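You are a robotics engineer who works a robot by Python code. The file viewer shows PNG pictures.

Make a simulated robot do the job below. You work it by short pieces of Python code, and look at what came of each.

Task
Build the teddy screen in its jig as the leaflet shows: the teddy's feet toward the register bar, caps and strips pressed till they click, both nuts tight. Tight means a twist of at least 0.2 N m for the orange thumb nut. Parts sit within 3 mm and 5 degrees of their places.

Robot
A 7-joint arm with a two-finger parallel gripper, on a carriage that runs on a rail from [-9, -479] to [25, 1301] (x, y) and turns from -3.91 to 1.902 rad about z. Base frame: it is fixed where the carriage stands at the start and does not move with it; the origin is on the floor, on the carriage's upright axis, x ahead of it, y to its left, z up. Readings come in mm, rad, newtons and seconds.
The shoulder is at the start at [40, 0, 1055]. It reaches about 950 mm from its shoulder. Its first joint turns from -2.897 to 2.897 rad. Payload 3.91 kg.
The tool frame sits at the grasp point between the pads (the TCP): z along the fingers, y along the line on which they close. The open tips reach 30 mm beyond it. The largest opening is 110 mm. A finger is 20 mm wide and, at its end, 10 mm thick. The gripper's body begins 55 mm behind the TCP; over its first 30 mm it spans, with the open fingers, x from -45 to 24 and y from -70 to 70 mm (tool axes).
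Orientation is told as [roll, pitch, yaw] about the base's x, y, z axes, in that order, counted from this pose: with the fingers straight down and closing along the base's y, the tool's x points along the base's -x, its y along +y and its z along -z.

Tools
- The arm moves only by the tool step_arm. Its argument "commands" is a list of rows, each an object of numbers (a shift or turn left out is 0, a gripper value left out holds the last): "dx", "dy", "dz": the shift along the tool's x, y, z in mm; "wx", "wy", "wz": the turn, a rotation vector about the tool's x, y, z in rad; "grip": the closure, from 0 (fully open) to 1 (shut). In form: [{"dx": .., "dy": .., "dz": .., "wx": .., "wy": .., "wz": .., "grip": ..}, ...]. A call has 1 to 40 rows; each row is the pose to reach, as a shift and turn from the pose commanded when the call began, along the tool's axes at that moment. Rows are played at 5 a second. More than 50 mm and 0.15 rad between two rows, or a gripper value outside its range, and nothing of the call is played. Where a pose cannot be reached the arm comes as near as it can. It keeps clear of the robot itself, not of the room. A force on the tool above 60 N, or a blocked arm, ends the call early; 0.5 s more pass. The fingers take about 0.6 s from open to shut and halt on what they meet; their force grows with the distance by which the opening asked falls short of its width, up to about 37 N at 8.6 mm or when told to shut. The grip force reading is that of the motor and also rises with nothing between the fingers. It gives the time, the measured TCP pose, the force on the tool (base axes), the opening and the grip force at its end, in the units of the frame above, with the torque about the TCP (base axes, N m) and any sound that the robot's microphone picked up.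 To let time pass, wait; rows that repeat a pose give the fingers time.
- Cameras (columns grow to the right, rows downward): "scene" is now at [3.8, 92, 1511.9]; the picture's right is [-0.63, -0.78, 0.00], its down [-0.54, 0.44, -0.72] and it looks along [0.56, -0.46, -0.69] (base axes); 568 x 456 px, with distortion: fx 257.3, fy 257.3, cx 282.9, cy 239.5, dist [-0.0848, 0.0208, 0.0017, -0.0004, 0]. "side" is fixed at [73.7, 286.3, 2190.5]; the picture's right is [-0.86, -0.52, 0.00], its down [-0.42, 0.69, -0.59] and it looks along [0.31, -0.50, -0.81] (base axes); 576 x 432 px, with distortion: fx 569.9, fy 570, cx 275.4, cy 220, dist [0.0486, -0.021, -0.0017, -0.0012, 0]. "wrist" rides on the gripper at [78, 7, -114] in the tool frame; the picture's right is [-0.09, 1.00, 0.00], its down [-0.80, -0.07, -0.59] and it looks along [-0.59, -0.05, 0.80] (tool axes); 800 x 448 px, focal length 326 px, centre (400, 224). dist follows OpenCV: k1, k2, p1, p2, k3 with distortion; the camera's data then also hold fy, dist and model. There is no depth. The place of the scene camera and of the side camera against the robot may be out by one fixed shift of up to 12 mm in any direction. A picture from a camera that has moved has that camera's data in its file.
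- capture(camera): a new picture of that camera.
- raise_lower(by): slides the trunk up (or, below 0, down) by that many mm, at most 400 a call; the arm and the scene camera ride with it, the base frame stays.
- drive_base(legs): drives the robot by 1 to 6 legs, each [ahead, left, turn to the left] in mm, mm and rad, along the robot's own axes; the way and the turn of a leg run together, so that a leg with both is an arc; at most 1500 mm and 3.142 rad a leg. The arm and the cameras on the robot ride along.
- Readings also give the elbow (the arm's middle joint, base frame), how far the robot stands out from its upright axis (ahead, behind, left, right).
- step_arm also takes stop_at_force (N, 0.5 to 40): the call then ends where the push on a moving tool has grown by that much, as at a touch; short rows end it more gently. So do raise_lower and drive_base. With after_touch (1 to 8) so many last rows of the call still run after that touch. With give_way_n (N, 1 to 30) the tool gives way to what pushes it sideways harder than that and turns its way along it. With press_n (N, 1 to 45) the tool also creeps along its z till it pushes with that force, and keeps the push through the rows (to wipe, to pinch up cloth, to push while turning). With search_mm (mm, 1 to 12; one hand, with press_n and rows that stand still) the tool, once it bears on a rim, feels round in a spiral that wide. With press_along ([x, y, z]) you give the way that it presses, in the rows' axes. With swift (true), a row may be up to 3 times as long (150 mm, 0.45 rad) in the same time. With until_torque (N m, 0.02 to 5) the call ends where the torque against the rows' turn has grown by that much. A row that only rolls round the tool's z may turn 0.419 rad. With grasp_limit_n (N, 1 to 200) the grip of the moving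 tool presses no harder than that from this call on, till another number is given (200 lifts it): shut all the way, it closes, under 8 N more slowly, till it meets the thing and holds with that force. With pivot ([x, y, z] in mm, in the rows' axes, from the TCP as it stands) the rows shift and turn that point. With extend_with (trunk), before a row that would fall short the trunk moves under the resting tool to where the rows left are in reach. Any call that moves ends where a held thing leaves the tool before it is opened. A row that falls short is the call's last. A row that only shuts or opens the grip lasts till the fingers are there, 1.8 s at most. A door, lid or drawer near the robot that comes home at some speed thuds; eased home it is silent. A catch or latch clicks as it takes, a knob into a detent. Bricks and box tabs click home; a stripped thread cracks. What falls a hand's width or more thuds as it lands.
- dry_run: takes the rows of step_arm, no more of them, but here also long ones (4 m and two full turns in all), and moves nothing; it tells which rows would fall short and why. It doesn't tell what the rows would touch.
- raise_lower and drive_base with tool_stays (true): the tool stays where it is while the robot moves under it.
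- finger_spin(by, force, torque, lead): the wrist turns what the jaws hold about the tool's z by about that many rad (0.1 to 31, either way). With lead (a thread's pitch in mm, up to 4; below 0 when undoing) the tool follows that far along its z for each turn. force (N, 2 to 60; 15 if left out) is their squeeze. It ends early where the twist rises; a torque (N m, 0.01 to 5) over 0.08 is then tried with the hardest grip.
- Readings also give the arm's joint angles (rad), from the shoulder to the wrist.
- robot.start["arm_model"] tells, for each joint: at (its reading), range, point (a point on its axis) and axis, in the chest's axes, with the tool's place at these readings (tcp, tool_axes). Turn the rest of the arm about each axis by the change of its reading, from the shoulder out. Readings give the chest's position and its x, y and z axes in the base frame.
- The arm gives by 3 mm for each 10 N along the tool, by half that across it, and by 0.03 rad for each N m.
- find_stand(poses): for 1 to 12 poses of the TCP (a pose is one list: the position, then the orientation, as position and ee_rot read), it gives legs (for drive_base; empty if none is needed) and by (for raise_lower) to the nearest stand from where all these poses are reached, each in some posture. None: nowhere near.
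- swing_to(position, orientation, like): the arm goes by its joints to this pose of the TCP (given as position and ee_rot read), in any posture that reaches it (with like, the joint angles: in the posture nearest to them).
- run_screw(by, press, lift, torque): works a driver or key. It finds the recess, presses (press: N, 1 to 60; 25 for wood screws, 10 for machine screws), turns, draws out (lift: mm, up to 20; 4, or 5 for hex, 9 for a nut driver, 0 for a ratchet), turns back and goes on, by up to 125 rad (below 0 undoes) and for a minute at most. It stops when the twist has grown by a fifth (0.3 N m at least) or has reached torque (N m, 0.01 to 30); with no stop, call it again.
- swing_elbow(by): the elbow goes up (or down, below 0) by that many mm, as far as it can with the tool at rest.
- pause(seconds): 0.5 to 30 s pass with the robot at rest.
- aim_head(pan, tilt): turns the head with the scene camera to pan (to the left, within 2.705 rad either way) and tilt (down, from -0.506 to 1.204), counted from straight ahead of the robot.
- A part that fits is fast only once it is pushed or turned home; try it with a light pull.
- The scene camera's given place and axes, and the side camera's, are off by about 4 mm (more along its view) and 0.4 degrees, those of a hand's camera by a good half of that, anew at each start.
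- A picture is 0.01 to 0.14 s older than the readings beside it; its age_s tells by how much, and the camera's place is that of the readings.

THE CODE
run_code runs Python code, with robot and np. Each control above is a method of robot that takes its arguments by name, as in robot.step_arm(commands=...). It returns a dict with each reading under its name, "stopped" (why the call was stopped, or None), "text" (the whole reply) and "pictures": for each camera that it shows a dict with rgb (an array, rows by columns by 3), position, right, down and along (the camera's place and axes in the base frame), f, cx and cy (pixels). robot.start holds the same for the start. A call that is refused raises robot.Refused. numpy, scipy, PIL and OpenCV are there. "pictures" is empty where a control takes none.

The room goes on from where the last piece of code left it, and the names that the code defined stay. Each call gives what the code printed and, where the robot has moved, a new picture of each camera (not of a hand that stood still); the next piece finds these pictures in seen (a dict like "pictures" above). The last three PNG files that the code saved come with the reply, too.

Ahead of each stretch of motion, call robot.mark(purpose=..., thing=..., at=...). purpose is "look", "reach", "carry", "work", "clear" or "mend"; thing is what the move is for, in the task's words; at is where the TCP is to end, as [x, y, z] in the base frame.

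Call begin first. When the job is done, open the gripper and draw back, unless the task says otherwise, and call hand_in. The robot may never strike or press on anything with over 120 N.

Request:
begin()

```text
The code runs in /workdir/runs/start0.
time_s: 0.0
position: [81.8, -374.9, 1160.8]
ee_rot: [0.0, 0.002, -0.002]
ft_force: [0.3, 0.4, -0.4]
torque: [-0.01, -0.02, 0.01]
gripper_width: 110.0
finger_force: 0.0
joint angles: [0.648, -0.061, -0.778, 1.913, -0.044, 1.272, -1.412]
elbow: [24.8, -23.8, 1437.0]
trunk travel left (down, up): [-500.0, 90.0]
robot x, y, heading: [0.0, -2.4, 0.004]
stands out: [209.0, 209.0, 1513.0, 691.0]
chest position: [-1.4, 0.2, 1055.4]
chest axes: [[1.0, 0.0, 0.0], [0.0, 1.0, 0.0], [0.0, 0.0, 1.0]]
head pan, tilt: [-0.682, 0.761]
at 0 s; pictures: scene, wrist, side
```

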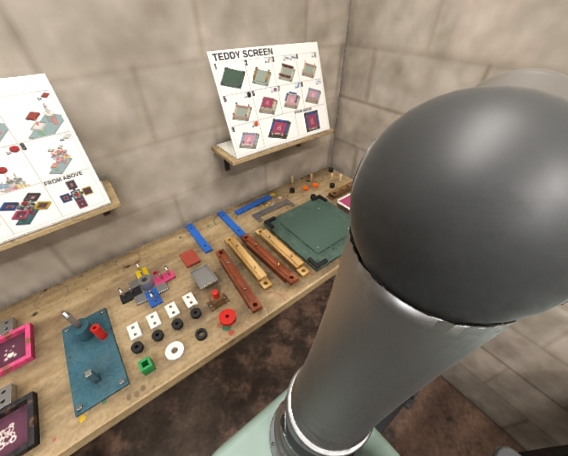

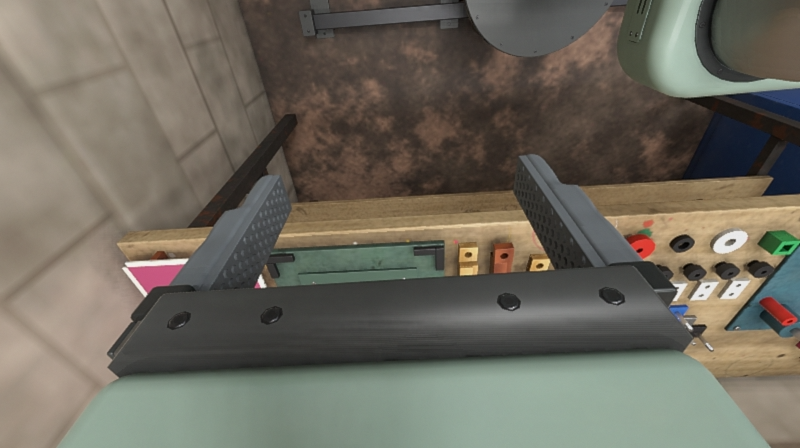

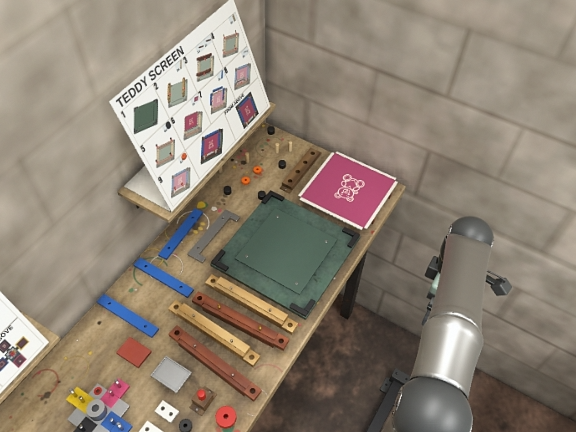

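```python
import numpy as np, cv2, os, json
from PIL import Image
print(os.getcwd())
S=robot.start
for k,v in S.items():
    if k not in('pictures','text'): print(k,v)
for c,p in S['pictures'].items():
    print(c,{k:(v if k!='rgb' else v.shape) for k,v in p.items()})
def crop(p,box,scale,name):
    im=p['rgb'] if isinstance(p,dict) else p
    x0,y0,x1,y1=box
    c=im[y0:y1,x0:x1]
    c=cv2.resize(c,None,fx=scale,fy=scale,interpolation=cv2.INTER_CUBIC)
    Image.fromarray(c).save(name)
P=S['pictures']
crop(P['side'],(100,0,290,220),5,'a.png')
crop(P['side'],(80,110,420,432),3.5,'b.png')
crop(P['scene'],(195,30,345,170),7,'c.png')
```

```text
/workdir/runs/start0
stopped None
time_s 0.0
position [81.8, -374.9, 1160.8]
ee_rot [0.0, 0.002, -0.002]
ft_force [0.3, 0.4, -0.4]
torque [-0.01, -0.02, 0.01]
gripper_width 110.0
finger_force 0.0
joint angles [0.648, -0.061, -0.778, 1.913, -0.044, 1.272, -1.412]
elbow [24.8, -23.8, 1437.0]
trunk travel left (down, up) [-500.0, 90.0]
robot x, y, heading [0.0, -2.4, 0.004]
stands out [209.0, 209.0, 1513.0, 691.0]
chest position [-1.4, 0.2, 1055.4]
chest axes [[1.0, 0.0, 0.0], [0.0, 1.0, 0.0], [0.0, 0.0, 1.0]]
head pan, tilt [-0.682, 0.761]
arm_model {'at': [0.64769, -0.06056, -0.77772, 1.91288, -0.04451, 1.27217, -1.41127], 'range': [[-2.86234, 2.86234], [-1.46608, 2.05949], [-2.56563, 2.56563], [0.03491, 2.56563], [-2.86234, 2.86234], [-2.00713, 2.00713], [-3.00197, 3.00197]], 'point': [[40.0, 0.0, -160.0], [40.0, 0.0, 0.0], [34.5, 4.2, 113.8], [27.1, -23.5, 380.9], [44.7, -143.4, 383.1], [81.8, -374.4, 311.1], [81.8, -374.4, 241.1]], 'axis': [[0.0, 0.0, -1.0], [0.6034, 0.7975, 0.0], [-0.0483, 0.0365, 0.9982], [0.9884, 0.1456, 0.0425], [0.1516, -0.9436, -0.2942], [0.9873, 0.1587, 0.0], [0.0, 0.0001, -1.0]], 'slides': [False, False, False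, False, False, False, False], 'tcp': [81.8, -374.4, 106.1], 'tool_axes': [[-1.0, 0.0001, 0.0], [0.0001, 1.0, 0.0001], [0.0, 0.0001, -1.0]]}
scene {'position': array([   3.8,   92. , 1511.9]), 'right': array([-0.6307, -0.776 ,  0.    ]), 'down': array([-0.5356,  0.4354, -0.7236]), 'along': array([ 0.5615, -0.4564, -0.6902]), 'f': 257.3, 'cx': 282.9, 'cy': 239.5, 'fy': 257.3, 'dist': array([-0.0848,  0.0208,  0.0017, -0.0004,  0.    ]), 'model': 'radial', 'age_s': 0.026, 'rgb': (456, 568, 3)}
wrist {'position': array([   3.2, -367.8, 1275.7]), 'right': array([8.830e-02, 9.961e-01, 1.000e-04]), 'down': array([ 0.801 , -0.0711,  0.5945]), 'along': array([ 0.5922, -0.0524, -0.8041]), 'f': 325.9, 'cx': 400.0, 'cy': 224.0, 'age_s': 0.031, 'rgb': (448, 800, 3)}
side {'position': array([  73.7,  286.3, 2190.5]), 'right': array([-0.8552, -0.5183,  0.    ]), 'down': array([-0.4184,  0.6903, -0.5903]), 'along': array([ 0.306 , -0.5048, -0.8072]), 'f': 569.9, 'cx': 275.4, 'cy': 220.0, 'fy': 570.0, 'dist': array([ 0.0486, -0.021 , -0.0017, -0.0012,  0.    ]), 'model': 'radial', 'age_s': 0.043, 'rgb': (432, 576, 3)}
at 0 s; pictures: a.png, b.png, c.png
```

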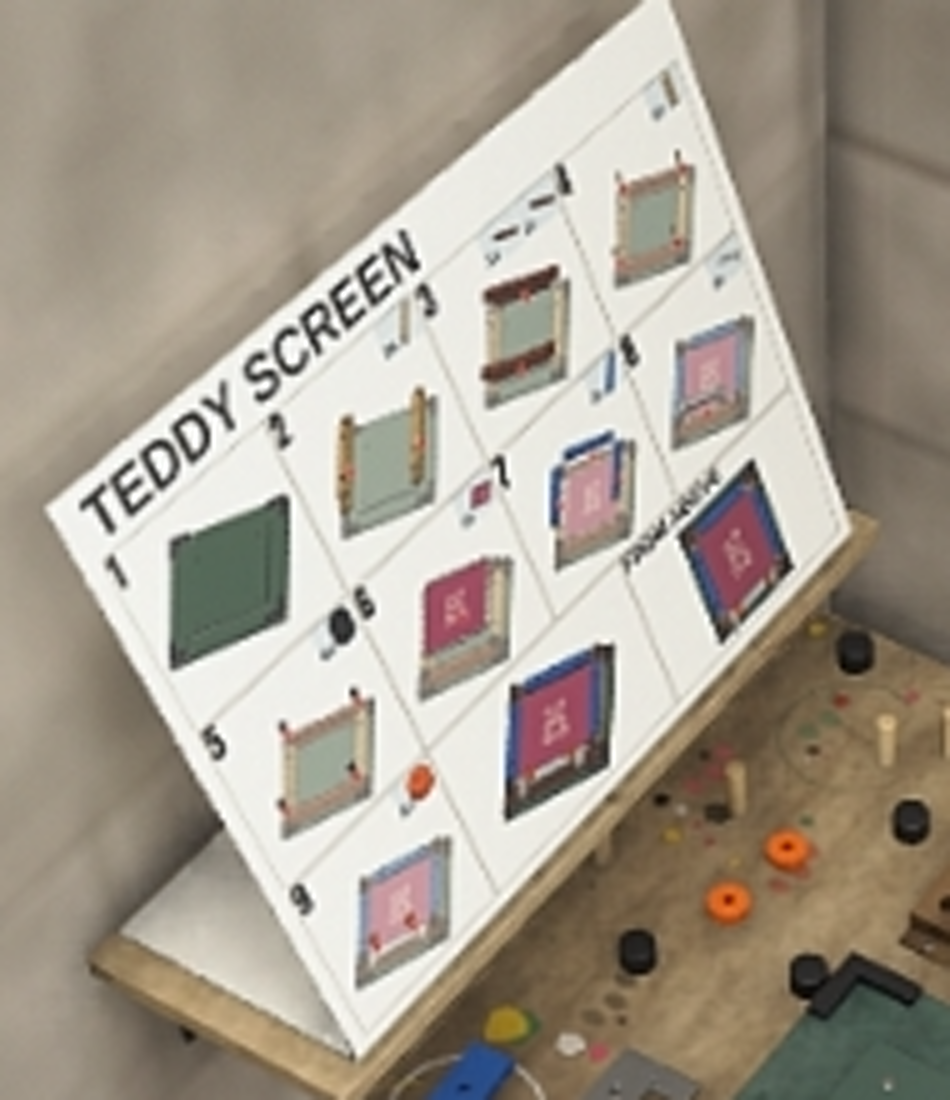

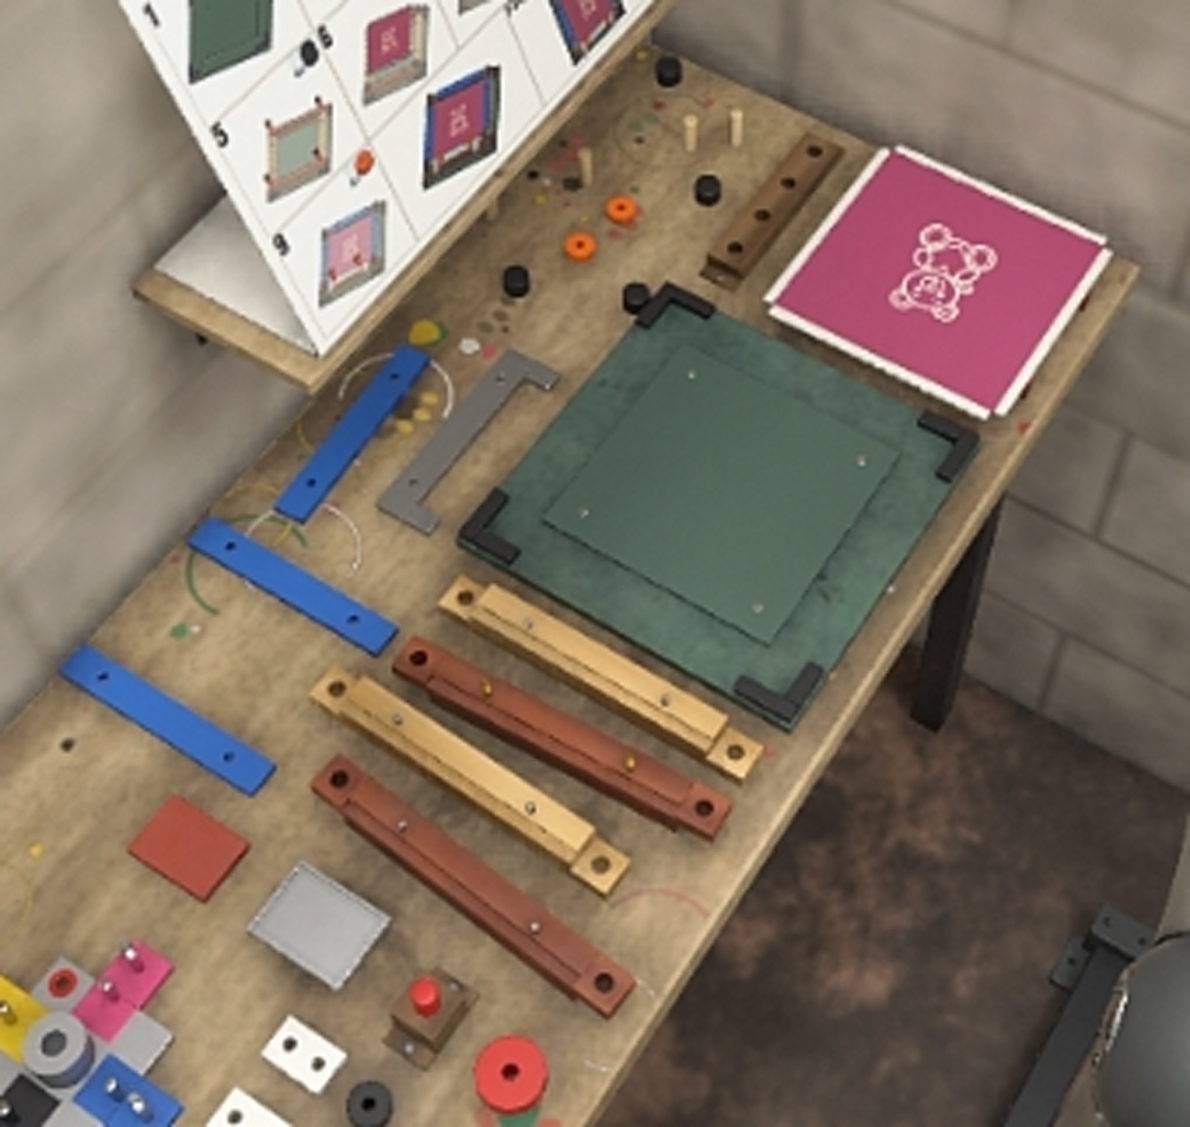

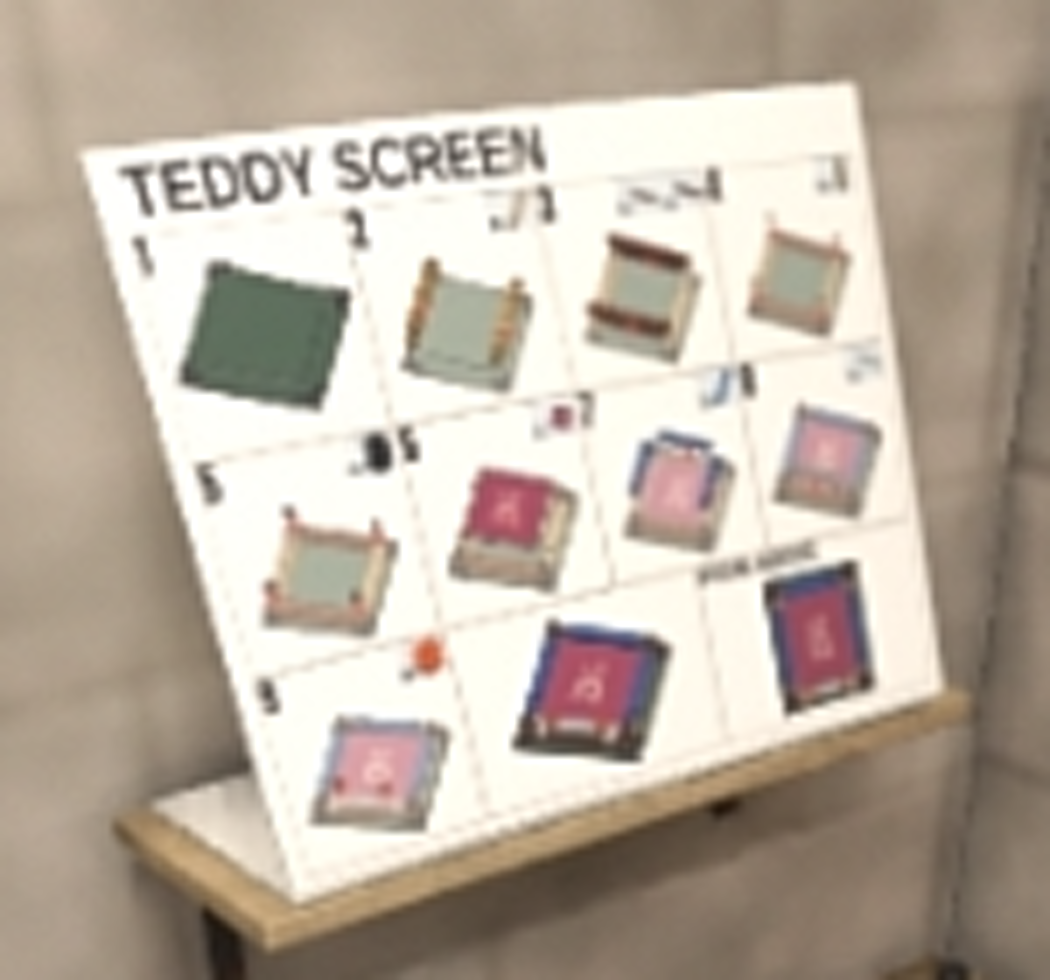

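```python
from scipy.spatial.transform import Rotation as Rot
def camK(p):
    return np.array([[p['f'],0,p['cx']],[0,p.get('fy',p['f']),p['cy']],[0,0,1.]]), np.array(p.get('dist',np.zeros(5)),float)
def camR(p):
    R=np.stack([p['right'],p['down'],p['along']],1).astype(float)
    u,s,vt=np.linalg.svd(R); return u@vt
def ray(p,uv):
    K,d=camK(p)
    n=cv2.undistortPointsIter(np.array(uv,float).reshape(-1,1,2),K,d,None,None,(3,50,1e-9)).reshape(-1,2)
    v=np.c_[n,np.ones(len(n))]@camR(p).T
    return v/np.linalg.norm(v,axis=1,keepdims=True)
def proj(p,X):
    K,d=camK(p)
    X=np.array(X,float).reshape(-1,3)
    Xc=(X-p['position'])@camR(p)
    uv,_=cv2.projectPoints(Xc,np.zeros(3),np.zeros(3),K,d)
    return uv.reshape(-1,2)
def onz(p,uv,z):
    v=ray(p,uv); t=(z-p['position'][2])/v[:,2]
    return p['position']+v*t[:,None]
def tri(obs):
    A=np.zeros((3,3));b=np.zeros(3)
    for p,uv in obs:
        v=ray(p,uv)[0];M=np.eye(3)-np.outer(v,v);A+=M;b+=M@p['position']
    X=np.linalg.solve(A,b)
    return X,[np.round(proj(p,X)[0]-uv,1) for p,uv in obs]
np.set_printoptions(precision=2,suppress=True,linewidth=160)
crop(P['scene'],(170,160,360,340),6,'a.png')
crop(P['side'],(200,110,410,320),5.5,'b.png')
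crop(P['wrist'],(100,200,800,380),2,'c.png')
```

```text
at 0 s; pictures: a.png, b.png, c.png
```

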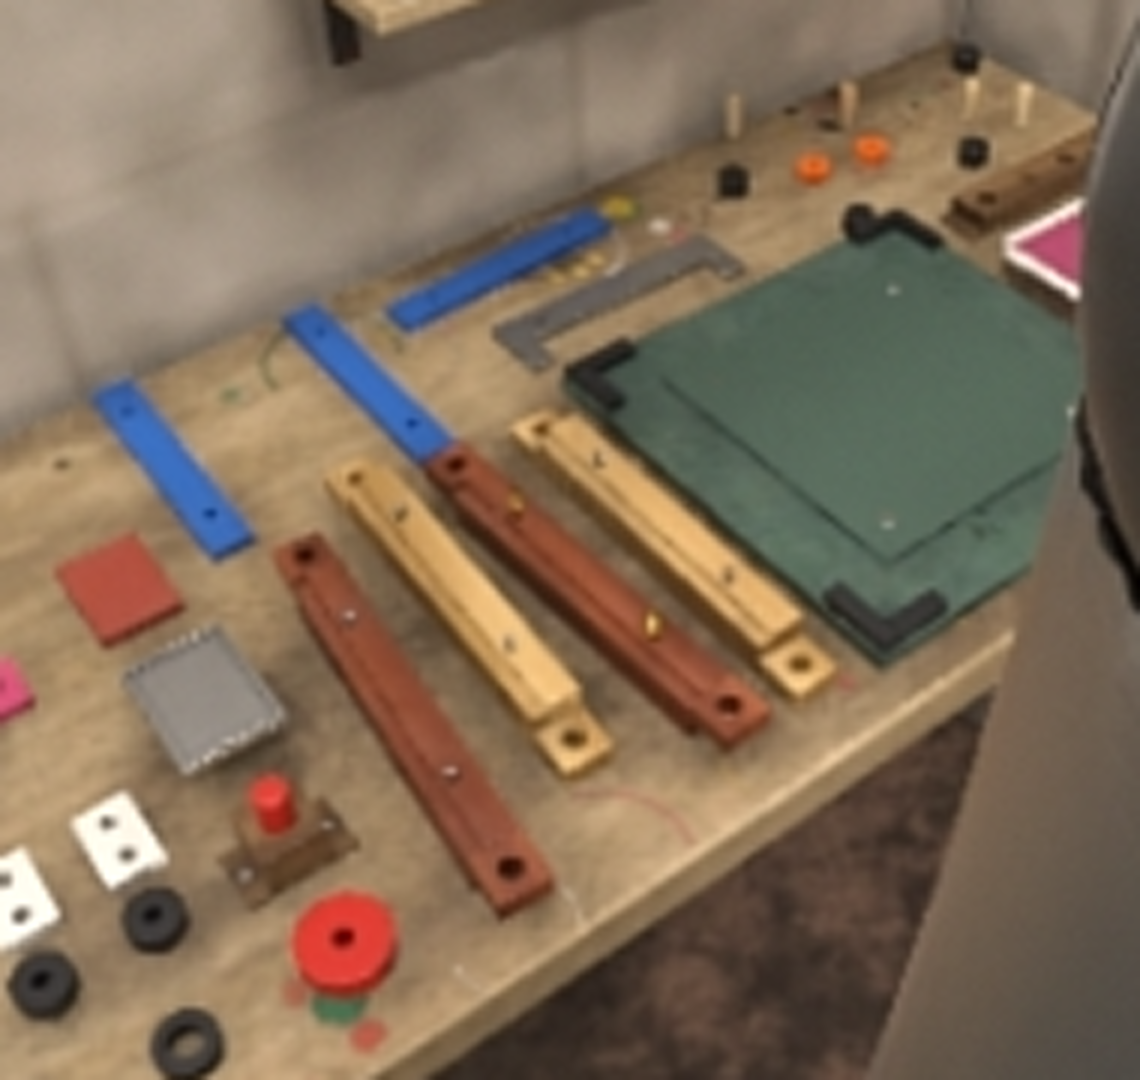

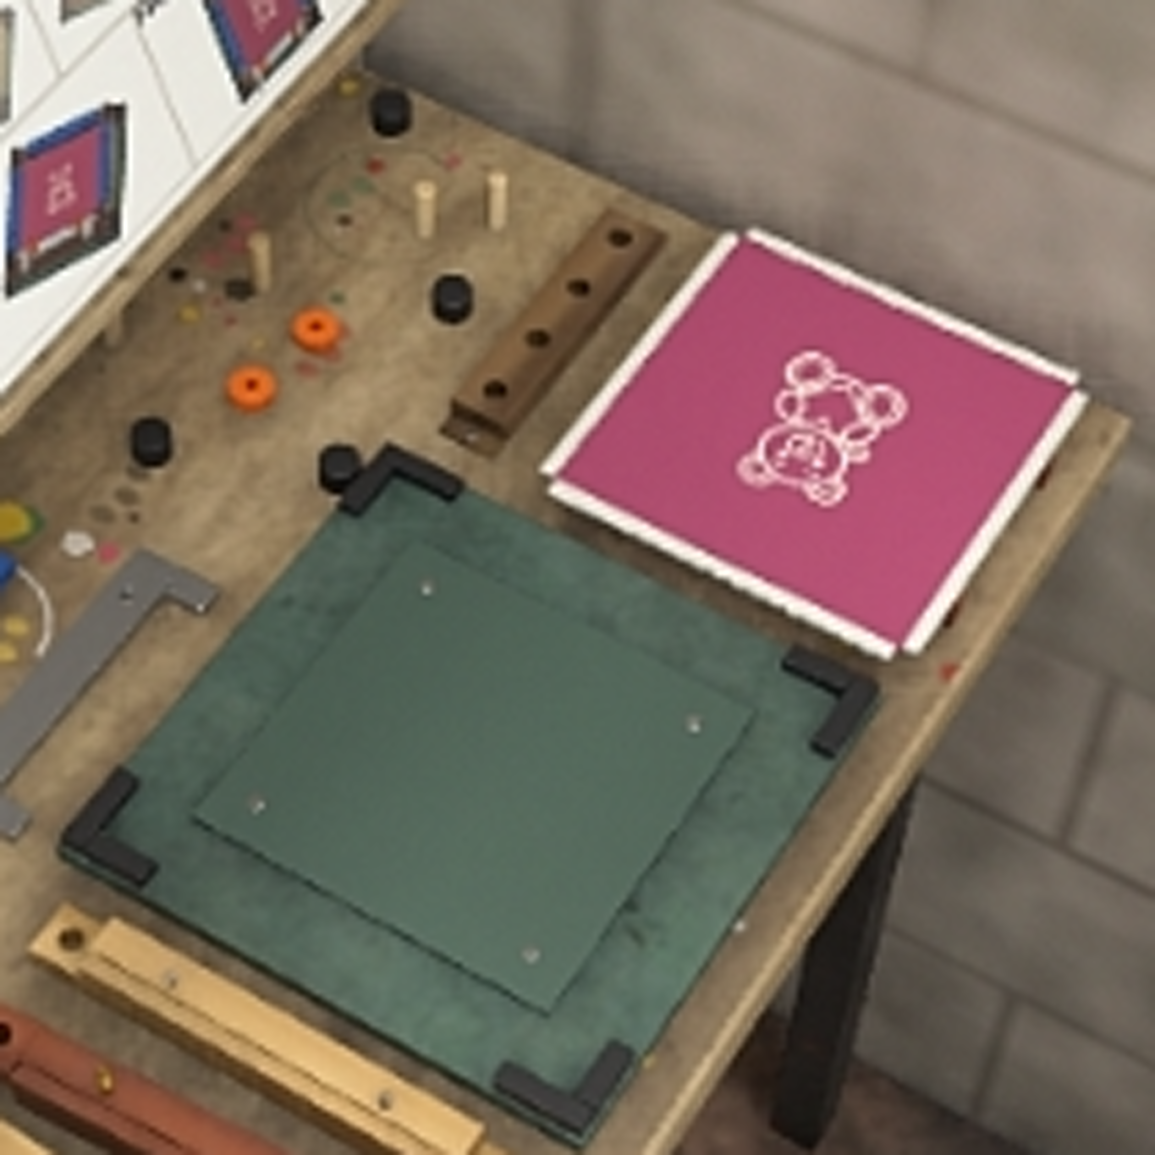

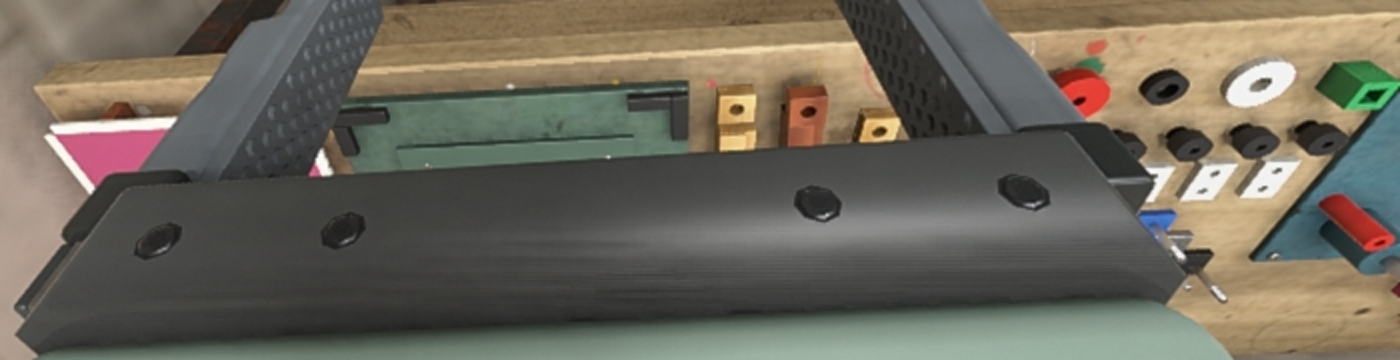

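```python
def uc(x0,y0,s): return lambda X,Y:np.array([x0+(X+.5)/s-.5,y0+(Y+.5)/s-.5])
sc=uc(170,160,6); sd=uc(80,110,3.5); sd2=uc(200,110,5.5); wr=uc(100,200,2)
pts={'pineA near':[sc(800,664),sd(735,752),wr(737,108)],
'redA near':[sc(729,705),sd(704,808),wr(808,111)],
'pineB near':[sc(574,738),sd(600,864),wr(879,130)],
'redB near':[sc(510,867),sd(604,983)],
'pineA far':[sc(541,430),sd(465,597)],
'redA far':[sc(455,465),sd(418,657)],
'pineB far':[sc(354,479),sd(337,689)],
'redB far':[sc(305,554),sd(339,778)],
'scr1':[sc(887,523),sd2(531,955),wr(609,157)],
'scr2':[sc(893,290),sd2(427,588)],
'nut1':[sc(812,163),sd2(251,384)],'nut2':[sc(871,146),sd2(316,326)],
'b1':[sc(210,514),sd(228,757)],'b1f':[sc(127,411),sd(103,677)],
'b2':[sc(412,423),sd(353,619)],'b2f':[sc(320,332),sd(231,546)],
'redwheel':[sc(343,936),sd(510,1072),wr(1081,100)],
'dow1':[sc(1024,87),sd2(497,178)],'dow2':[sc(972,82),sd2(425,188)],'dow3':[sc(849,86),sd2(259,238)],
}
for k,v in pts.items():
    print(k,tri(list(zip([P['scene'],P['side'],P['wrist']],v))))
la=uc(100,0,5); lc=uc(195,30,7)
for n,a,b in [('TL',lc(82,150),la(47,510)),('BL',lc(297,900),la(360,1057)),('BR',lc(944,690),la(850,530))]:
    print(n,tri([(P['scene'],a),(P['side'],b)]))
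```

```text
pineA near (array([ 373.68, -285.62,  869.55]), [array([-1.4,  1.2]), array([ 1.5, -2.2]), array([ 0.7, -0. ])])
redA near (array([ 368.25, -231.25,  883.73]), [array([-1.3,  1.2]), array([ 1.2, -2.5]), array([ 0.8, -0.4])])
pineB near (array([ 411.86, -163.58,  867.41]), [array([-1.5,  1.3]), array([ 1.4, -2.2]), array([0.2, 0.1])])
redB near (array([360.66, -89.55, 883.11]), [array([-1.7,  1.4]), array([ 1.4, -2.3])])
pineA far (array([ 612.26, -286.3 ,  873.4 ]), [array([-1.1,  0.6]), array([ 1.3, -1.2])])
redA far (array([ 608.66, -222.08,  884.01]), [array([-1.1,  0.6]), array([ 1.2, -1.3])])
pineB far (array([ 650.23, -175.07,  869.85]), [array([-1.1,  0.7]), array([ 1.1, -1.4])])
redB far (array([ 600.99, -115.89,  882.7 ]), [array([-1.3,  0.9]), array([ 1.3, -1.8])])
scr1 (array([ 418.44, -395.58,  872.63]), [array([-1. ,  0.8]), array([ 1.3, -1.8]), array([ 0.9, -0.1])])
scr2 (array([ 568.31, -547.22,  885.36]), [array([-1. ,  0.2]), array([ 1.4, -0.7])])
nut1 (array([ 723.7 , -617.54,  881.99]), [array([-0.8,  0.2]), array([ 1. , -0.6])])
nut2 (array([ 717.29, -673.86,  878.54]), [array([-0.8,  0.2]), array([ 1.1, -0.5])])
b1 (array([690.06, -95.44, 858.07]), [array([-1.3,  0.9]), array([ 1.3, -1.9])])
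b1f (array([809.7 , -96.98, 859.74]), [array([-0.9,  0.7]), array([ 1. , -1.4])])
b2 (array([ 678.1 , -231.67,  863.78]), [array([-1.2,  0.7]), array([ 1.4, -1.5])])
b2f (array([ 798.61, -234.11,  862.99]), [array([-0.9,  0.5]), array([ 1.1, -1.2])])
redwheel (array([383.3 , -10.88, 875.52]), [array([-1.9,  1.3]), array([ 1.4, -2.5]), array([-0.2, -0.3])])
dow1 (array([ 676.3 , -800.46,  904.43]), [array([-0.6,  0.1]), array([ 0.9, -0.3])])
dow2 (array([ 706.82, -772.83,  904.79]), [array([-0.7,  0.1]), array([ 1. , -0.4])])
dow3 (array([ 768.4 , -696.82,  900.15]), [array([-0.8,  0.2]), array([ 1.2, -0.6])])
TL (array([ 788.96, -272.6 , 1423.86]), [array([-1. ,  0.4]), array([ 1.3, -0.9])])
BL (array([ 688.66, -272.3 , 1140.76]), [array([-1.1,  0.5]), array([ 1.3, -1.1])])
BR (array([ 674.52, -681.91, 1147.93]), [array([-0.9,  0.2]), array([ 1.3, -0.5])])
at 0 s; pictures: none, as the robot has not moved
```

```python
def ortho(p,z,xr,yr,res,name=None,grid=50):
    # picture: up = +x, right = -y
    xs=np.arange(xr[1],xr[0],-res); ys=np.arange(yr[1],yr[0],-res)
    Y,X=np.meshgrid(ys,xs)
    pts=np.stack([X,Y,np.full_like(X,z,dtype=float)],-1).reshape(-1,3)
    uv=fproj(p,pts).reshape(X.shape+(2,)).astype(np.float32)
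    im=cv2.remap(p['rgb'],uv[...,0],uv[...,1],cv2.INTER_CUBIC)
    if grid:
        im=im.copy()
        for gx in np.arange(np.ceil(xr[0]/grid)*grid,xr[1],grid):
            r=int(round((xr[1]-gx)/res)); cv2.putText(im,str(int(gx)),(2,r+4),0,.45,(0,255,255),1)
            for gy in np.arange(np.ceil(yr[0]/grid)*grid,yr[1],grid):
                c=int(round((yr[1]-gy)/res)); cv2.drawMarker(im,(c,r),(0,255,255),cv2.MARKER_CROSS,7,1)
        for gy in np.arange(np.ceil(yr[0]/grid)*grid,yr[1],grid):
            c=int(round((yr[1]-gy)/res)); cv2.putText(im,str(int(gy)),(c-18,12),0,.45,(0,255,255),1)
    if name: Image.fromarray(im).save(name)
    return im
def fproj(p,X):
    K,d=camK(p); X=np.array(X,float).reshape(-1,3)
    Xc=(X-p['position'])@camR(p); zz=np.maximum(Xc[:,2],1e-3)
    x=Xc[:,0]/zz;y=Xc[:,1]/zz;r2=x*x+y*y
    k=1+d[0]*r2+d[1]*r2*r2+d[4]*r2**3
    xd=x*k+2*d[2]*x*y+d[3]*(r2+2*x*x); yd=y*k+d[2]*(r2+2*y*y)+2*d[3]*x*y
    return np.clip(np.c_[K[0,0]*xd+K[0,2],K[1,1]*yd+K[1,2]],-1e4,1e4)
def plane_view(p,O,U,V,w,h,res,name=None):
    a,b=np.meshgrid(np.arange(0,w,res),np.arange(0,h,res))
    pts=O+a[...,None]*U+b[...,None]*V
    uv=fproj(p,pts.reshape(-1,3)).reshape(a.shape+(2,)).astype(np.float32)
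    im=cv2.remap(p['rgb'],uv[...,0],uv[...,1],cv2.INTER_LANCZOS4)
    if name: Image.fromarray(im).save(name)
    return im
ortho(P['side'],868,(280,900),(-950,-30),0.65,'a.png')
TL=np.array([788.96,-272.6,1423.86]);BL=np.array([688.66,-272.3,1140.76]);BR=np.array([674.52,-681.91,1147.93])
U=(BR-BL)/np.linalg.norm(BR-BL);V=(BL-TL)/np.linalg.norm(BL-TL)
plane_view(P['side'],TL-10*U-10*V,U,V,440,320,0.3,'b.png')
for n,a,b in [('shelf FL top',lc(270,920),la(350,1075)),('shelf BL top',lc(115,822),la(92,955)),('shelf FR top',lc(985,700),la(878,520))]:
    print(n,tri([(P['scene'],a),(P['side'],b)]))
```

```text
shelf FL top (array([ 690.02, -261.34, 1135.25]), [array([-0.3,  0.1]), array([ 0.3, -0.3])])
shelf BL top (array([ 839.34, -257.74, 1132.69]), [array([-0.6,  0.3]), array([ 0.8, -0.7])])
shelf FR top (array([ 670.31, -708.84, 1137.12]), [array([-1.6,  0.3]), array([ 2.3, -0.8])])
at 0 s; pictures: a.png, b.png
```

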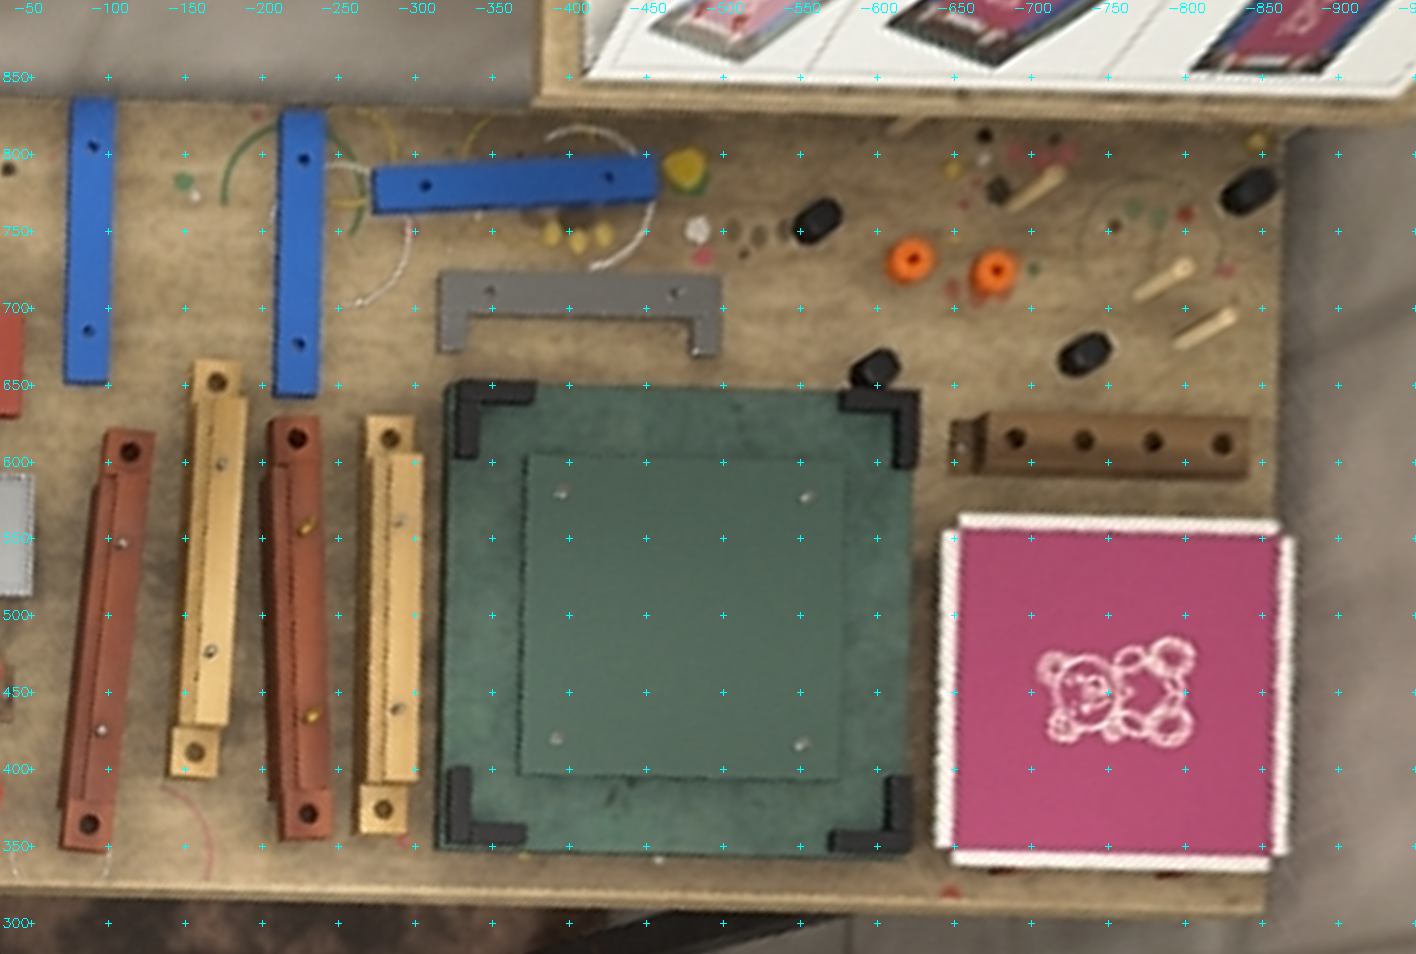

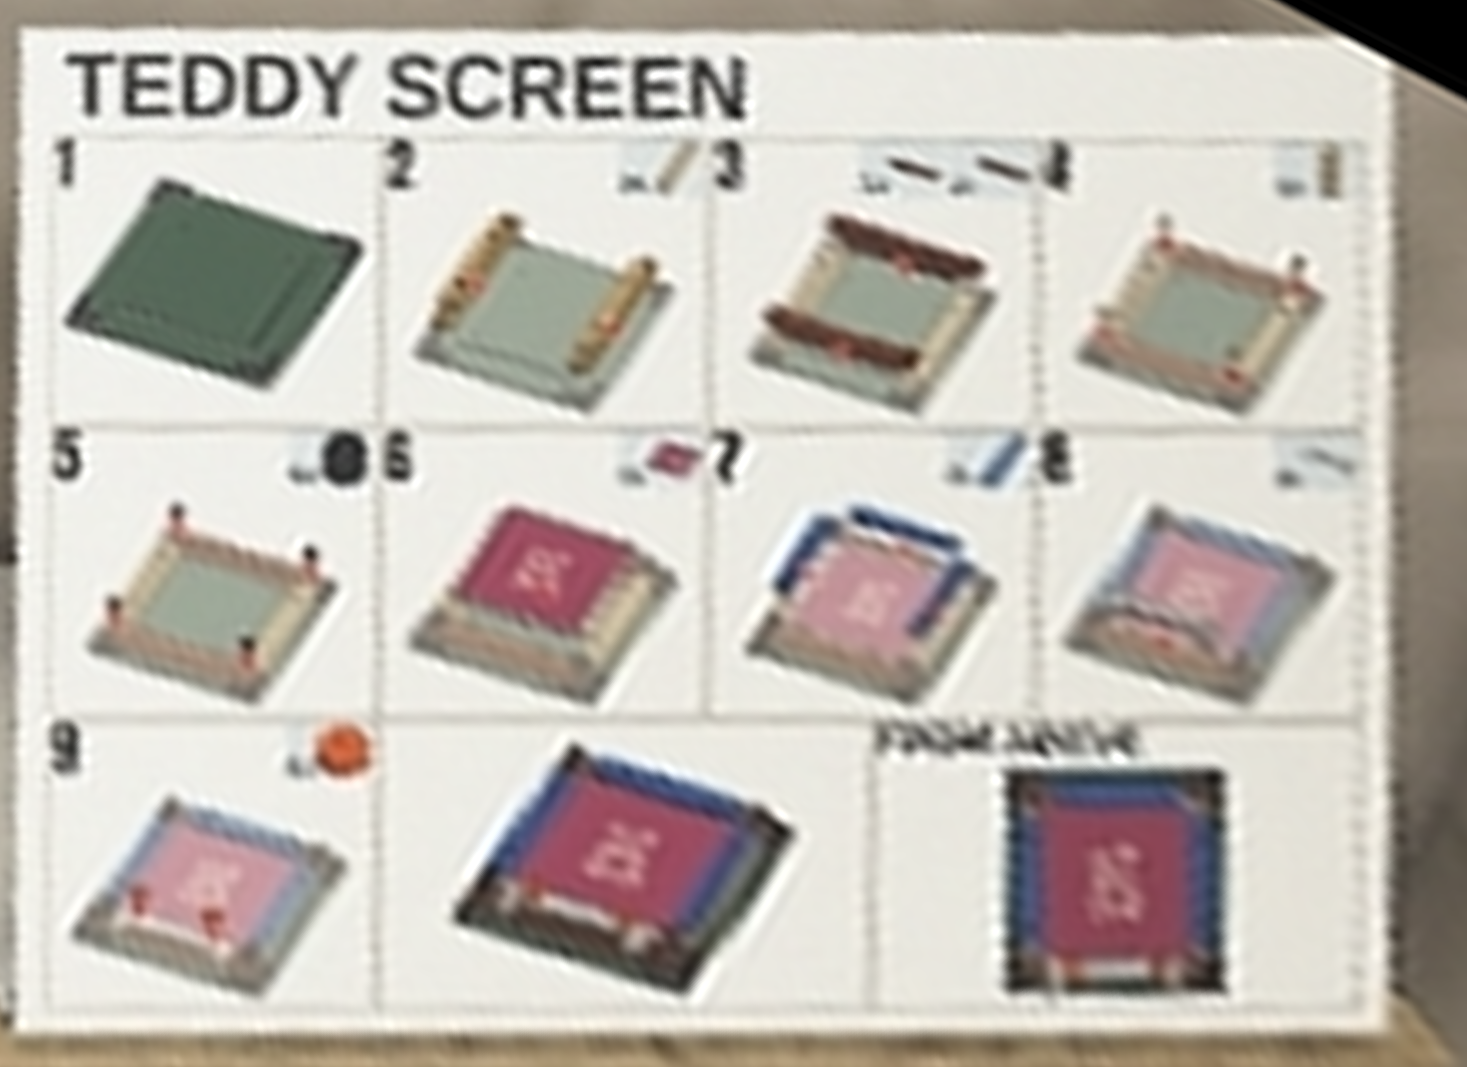

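```python
import time
R0=np.diag([-1.,1,-1])
def RPY(r,p,y): return Rot.from_euler('xyz',[r,p,y]).as_matrix()@R0
def toRPY(R): return Rot.from_matrix(R@R0.T).as_euler('xyz')
AM=S['arm_model']
def fk(q,chest=np.zeros(3),CA=np.eye(3)):
    Rm=np.eye(3);t=np.zeros(3);pts=[];axs=[]
    for i in range(7):
        a=np.array(AM['axis'][i],float);a/=np.linalg.norm(a);p=np.array(AM['point'][i],float)
        pts.append(Rm@p+t);axs.append(Rm@a)
        Ri=Rot.from_rotvec(a*(q[i]-AM['at'][i])).as_matrix()
        t=Rm@(p-Ri@p)+t;Rm=Rm@Ri
    tcp=Rm@np.array(AM['tcp'])+t;Rt=Rm@np.array(AM['tool_axes']).T
    return CA@tcp+chest,CA@Rt,np.array(pts)@CA.T+chest,np.array(axs)@CA.T
LOG=[]
class St: pass
st=St(); st.r=S
def upd(r,show=True):
    st.r=r; st.p=np.array(r['position'],float); st.R=RPY(*r['ee_rot']); LOG.append({k:v for k,v in r.items() if k!='pictures'})
    if show:
        print('t',r['time_s'],'p',r['position'],'rpy',r['ee_rot'],'F',r['ft_force'],'T',r['torque'],'w',r['gripper_width'],'ff',r['finger_force'],'stop',r['stopped'])
        known={'stopped','time_s','position','ee_rot','ft_force','torque','gripper_width','finger_force','joint angles','elbow','trunk travel left (down, up)','robot x, y, heading','stands out','chest position','chest axes','head pan, tilt','text','pictures','arm_model'}
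        for k in r:
            if k not in known: print('   ',k,':',r[k])
    return r
upd(S)
Rtc=st.R.T@camR(P['wrist']); ttc=st.R.T@(P['wrist']['position']-st.p); print(Rtc.round(4),ttc)
robot.mark(purpose='look',thing='jig and leaflet',at=[75,-735,1161])
r=upd(robot.drive_base(legs=[[0,-360,0]]))
print(r['text'])
r=upd(robot.aim_head(pan=-0.25,tilt=0.72))
```

```text
t 0.0 p [81.8, -374.9, 1160.8] rpy [0.0, 0.002, -0.002] F [0.3, 0.4, -0.4] T [-0.01, -0.02, 0.01] w 110.0 ff 0.0 stop None
[[-0.09 -0.8  -0.59]
 [ 1.   -0.07 -0.05]
 [-0.   -0.6   0.8 ]] [  78.84    6.94 -114.74]
t 2.6 p [75.3, -732.9, 1160.4] rpy [0.0, 0.002, 0.0] F [-0.3, -0.7, 0.5] T [0.01, 0.0, 0.01] w 110.0 ff 0.0 stop None
time_s: 2.6
position: [75.3, -732.9, 1160.4]
ee_rot: [0.0, 0.002, 0.0]
ft_force: [-0.3, -0.7, 0.5]
torque: [0.01, 0.0, 0.01]
gripper_width: 110.0
finger_force: 0.0
joint angles: [0.648, -0.061, -0.778, 1.913, -0.044, 1.272, -1.412]
elbow: [20.6, -381.9, 1436.7]
trunk travel left (down, up): [-500.0, 90.0]
robot x, y, heading: [-5.4, -355.1, 0.007]
stands out: [209.0, 209.0, 1873.0, 444.0]
chest position: [-7.8, -359.4, 1055.2]
chest axes: [[1.0, 0.0016, 0.0001], [-0.0016, 1.0, 0.0], [-0.0001, 0.0, 1.0]]
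head pan, tilt: [-0.682, 0.761]
t 3.9 p [75.4, -733.4, 1160.4] rpy [0.0, 0.002, 0.0] F [-0.8, 0.4, -0.1] T [-0.01, 0.01, 0.01] w 110.0 ff 0.1 stop None
at 4 s; pictures: scene, wrist, side
```

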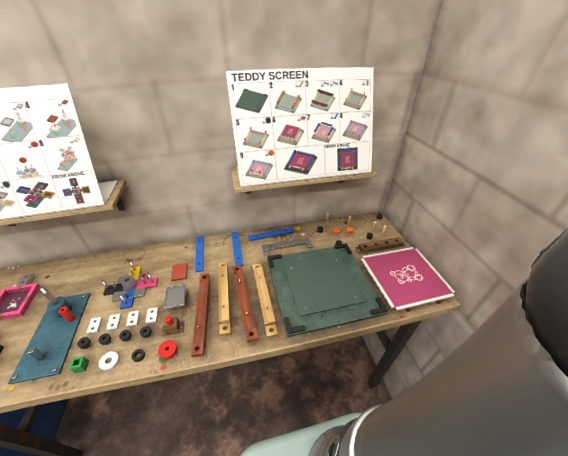

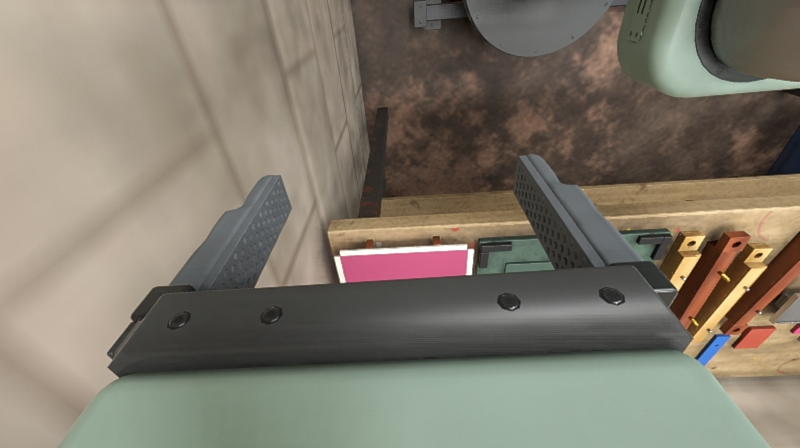

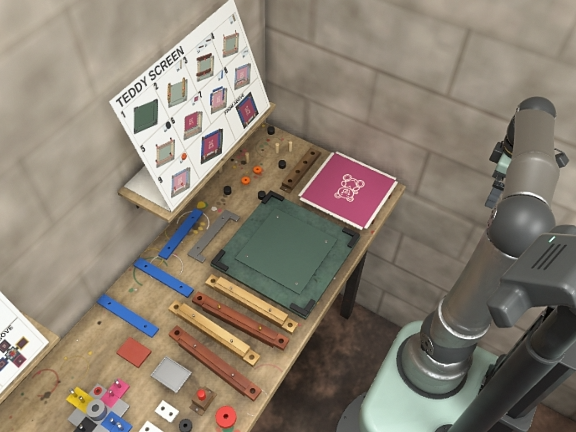

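```python
PICS={'start':P,'d1':dict(seen)}
Q=PICS['d1']
for c,p in Q.items():
    print(c,{k:(np.round(v,4).tolist() if k not in('rgb','model') else '') for k,v in p.items()})
crop(Q['wrist'],(320,210,540,300),6,'a.png')
crop(Q['scene'],(310,190,470,330),8,'b.png')
crop(Q['scene'],(220,60,385,200),8,'c.png')
```

```text
scene {'position': [16.5, -232.9, 1515.7], 'right': [-0.2444, -0.9697, 0.0], 'down': [-0.6394, 0.1612, -0.7518], 'along': [0.729, -0.1837, -0.6594], 'f': 257.3, 'cx': 282.9, 'cy': 239.5, 'fy': 257.3, 'dist': [-0.0848, 0.0208, 0.0017, -0.0004, 0.0], 'model': '', 'age_s': 0.027, 'rgb': ''}
wrist {'position': [-3.0, -727.0, 1274.5], 'right': [0.0861, 0.9962, 0.0001], 'down': [0.8019, -0.0693, 0.5935], 'along': [0.5912, -0.051, -0.8048], 'f': 325.9, 'cx': 400.0, 'cy': 224.0, 'age_s': 0.033, 'rgb': ''}
side {'position': [73.7, 286.3, 2190.5], 'right': [-0.8552, -0.5183, 0.0], 'down': [-0.4184, 0.6903, -0.5903], 'along': [0.306, -0.5048, -0.8072], 'f': 569.9, 'cx': 275.4, 'cy': 220.0, 'fy': 570.0, 'dist': [0.0486, -0.021, -0.0017, -0.0012, 0.0], 'model': '', 'age_s': 0.045, 'rgb': ''}
at 4 s; pictures: a.png, b.png, c.png
```

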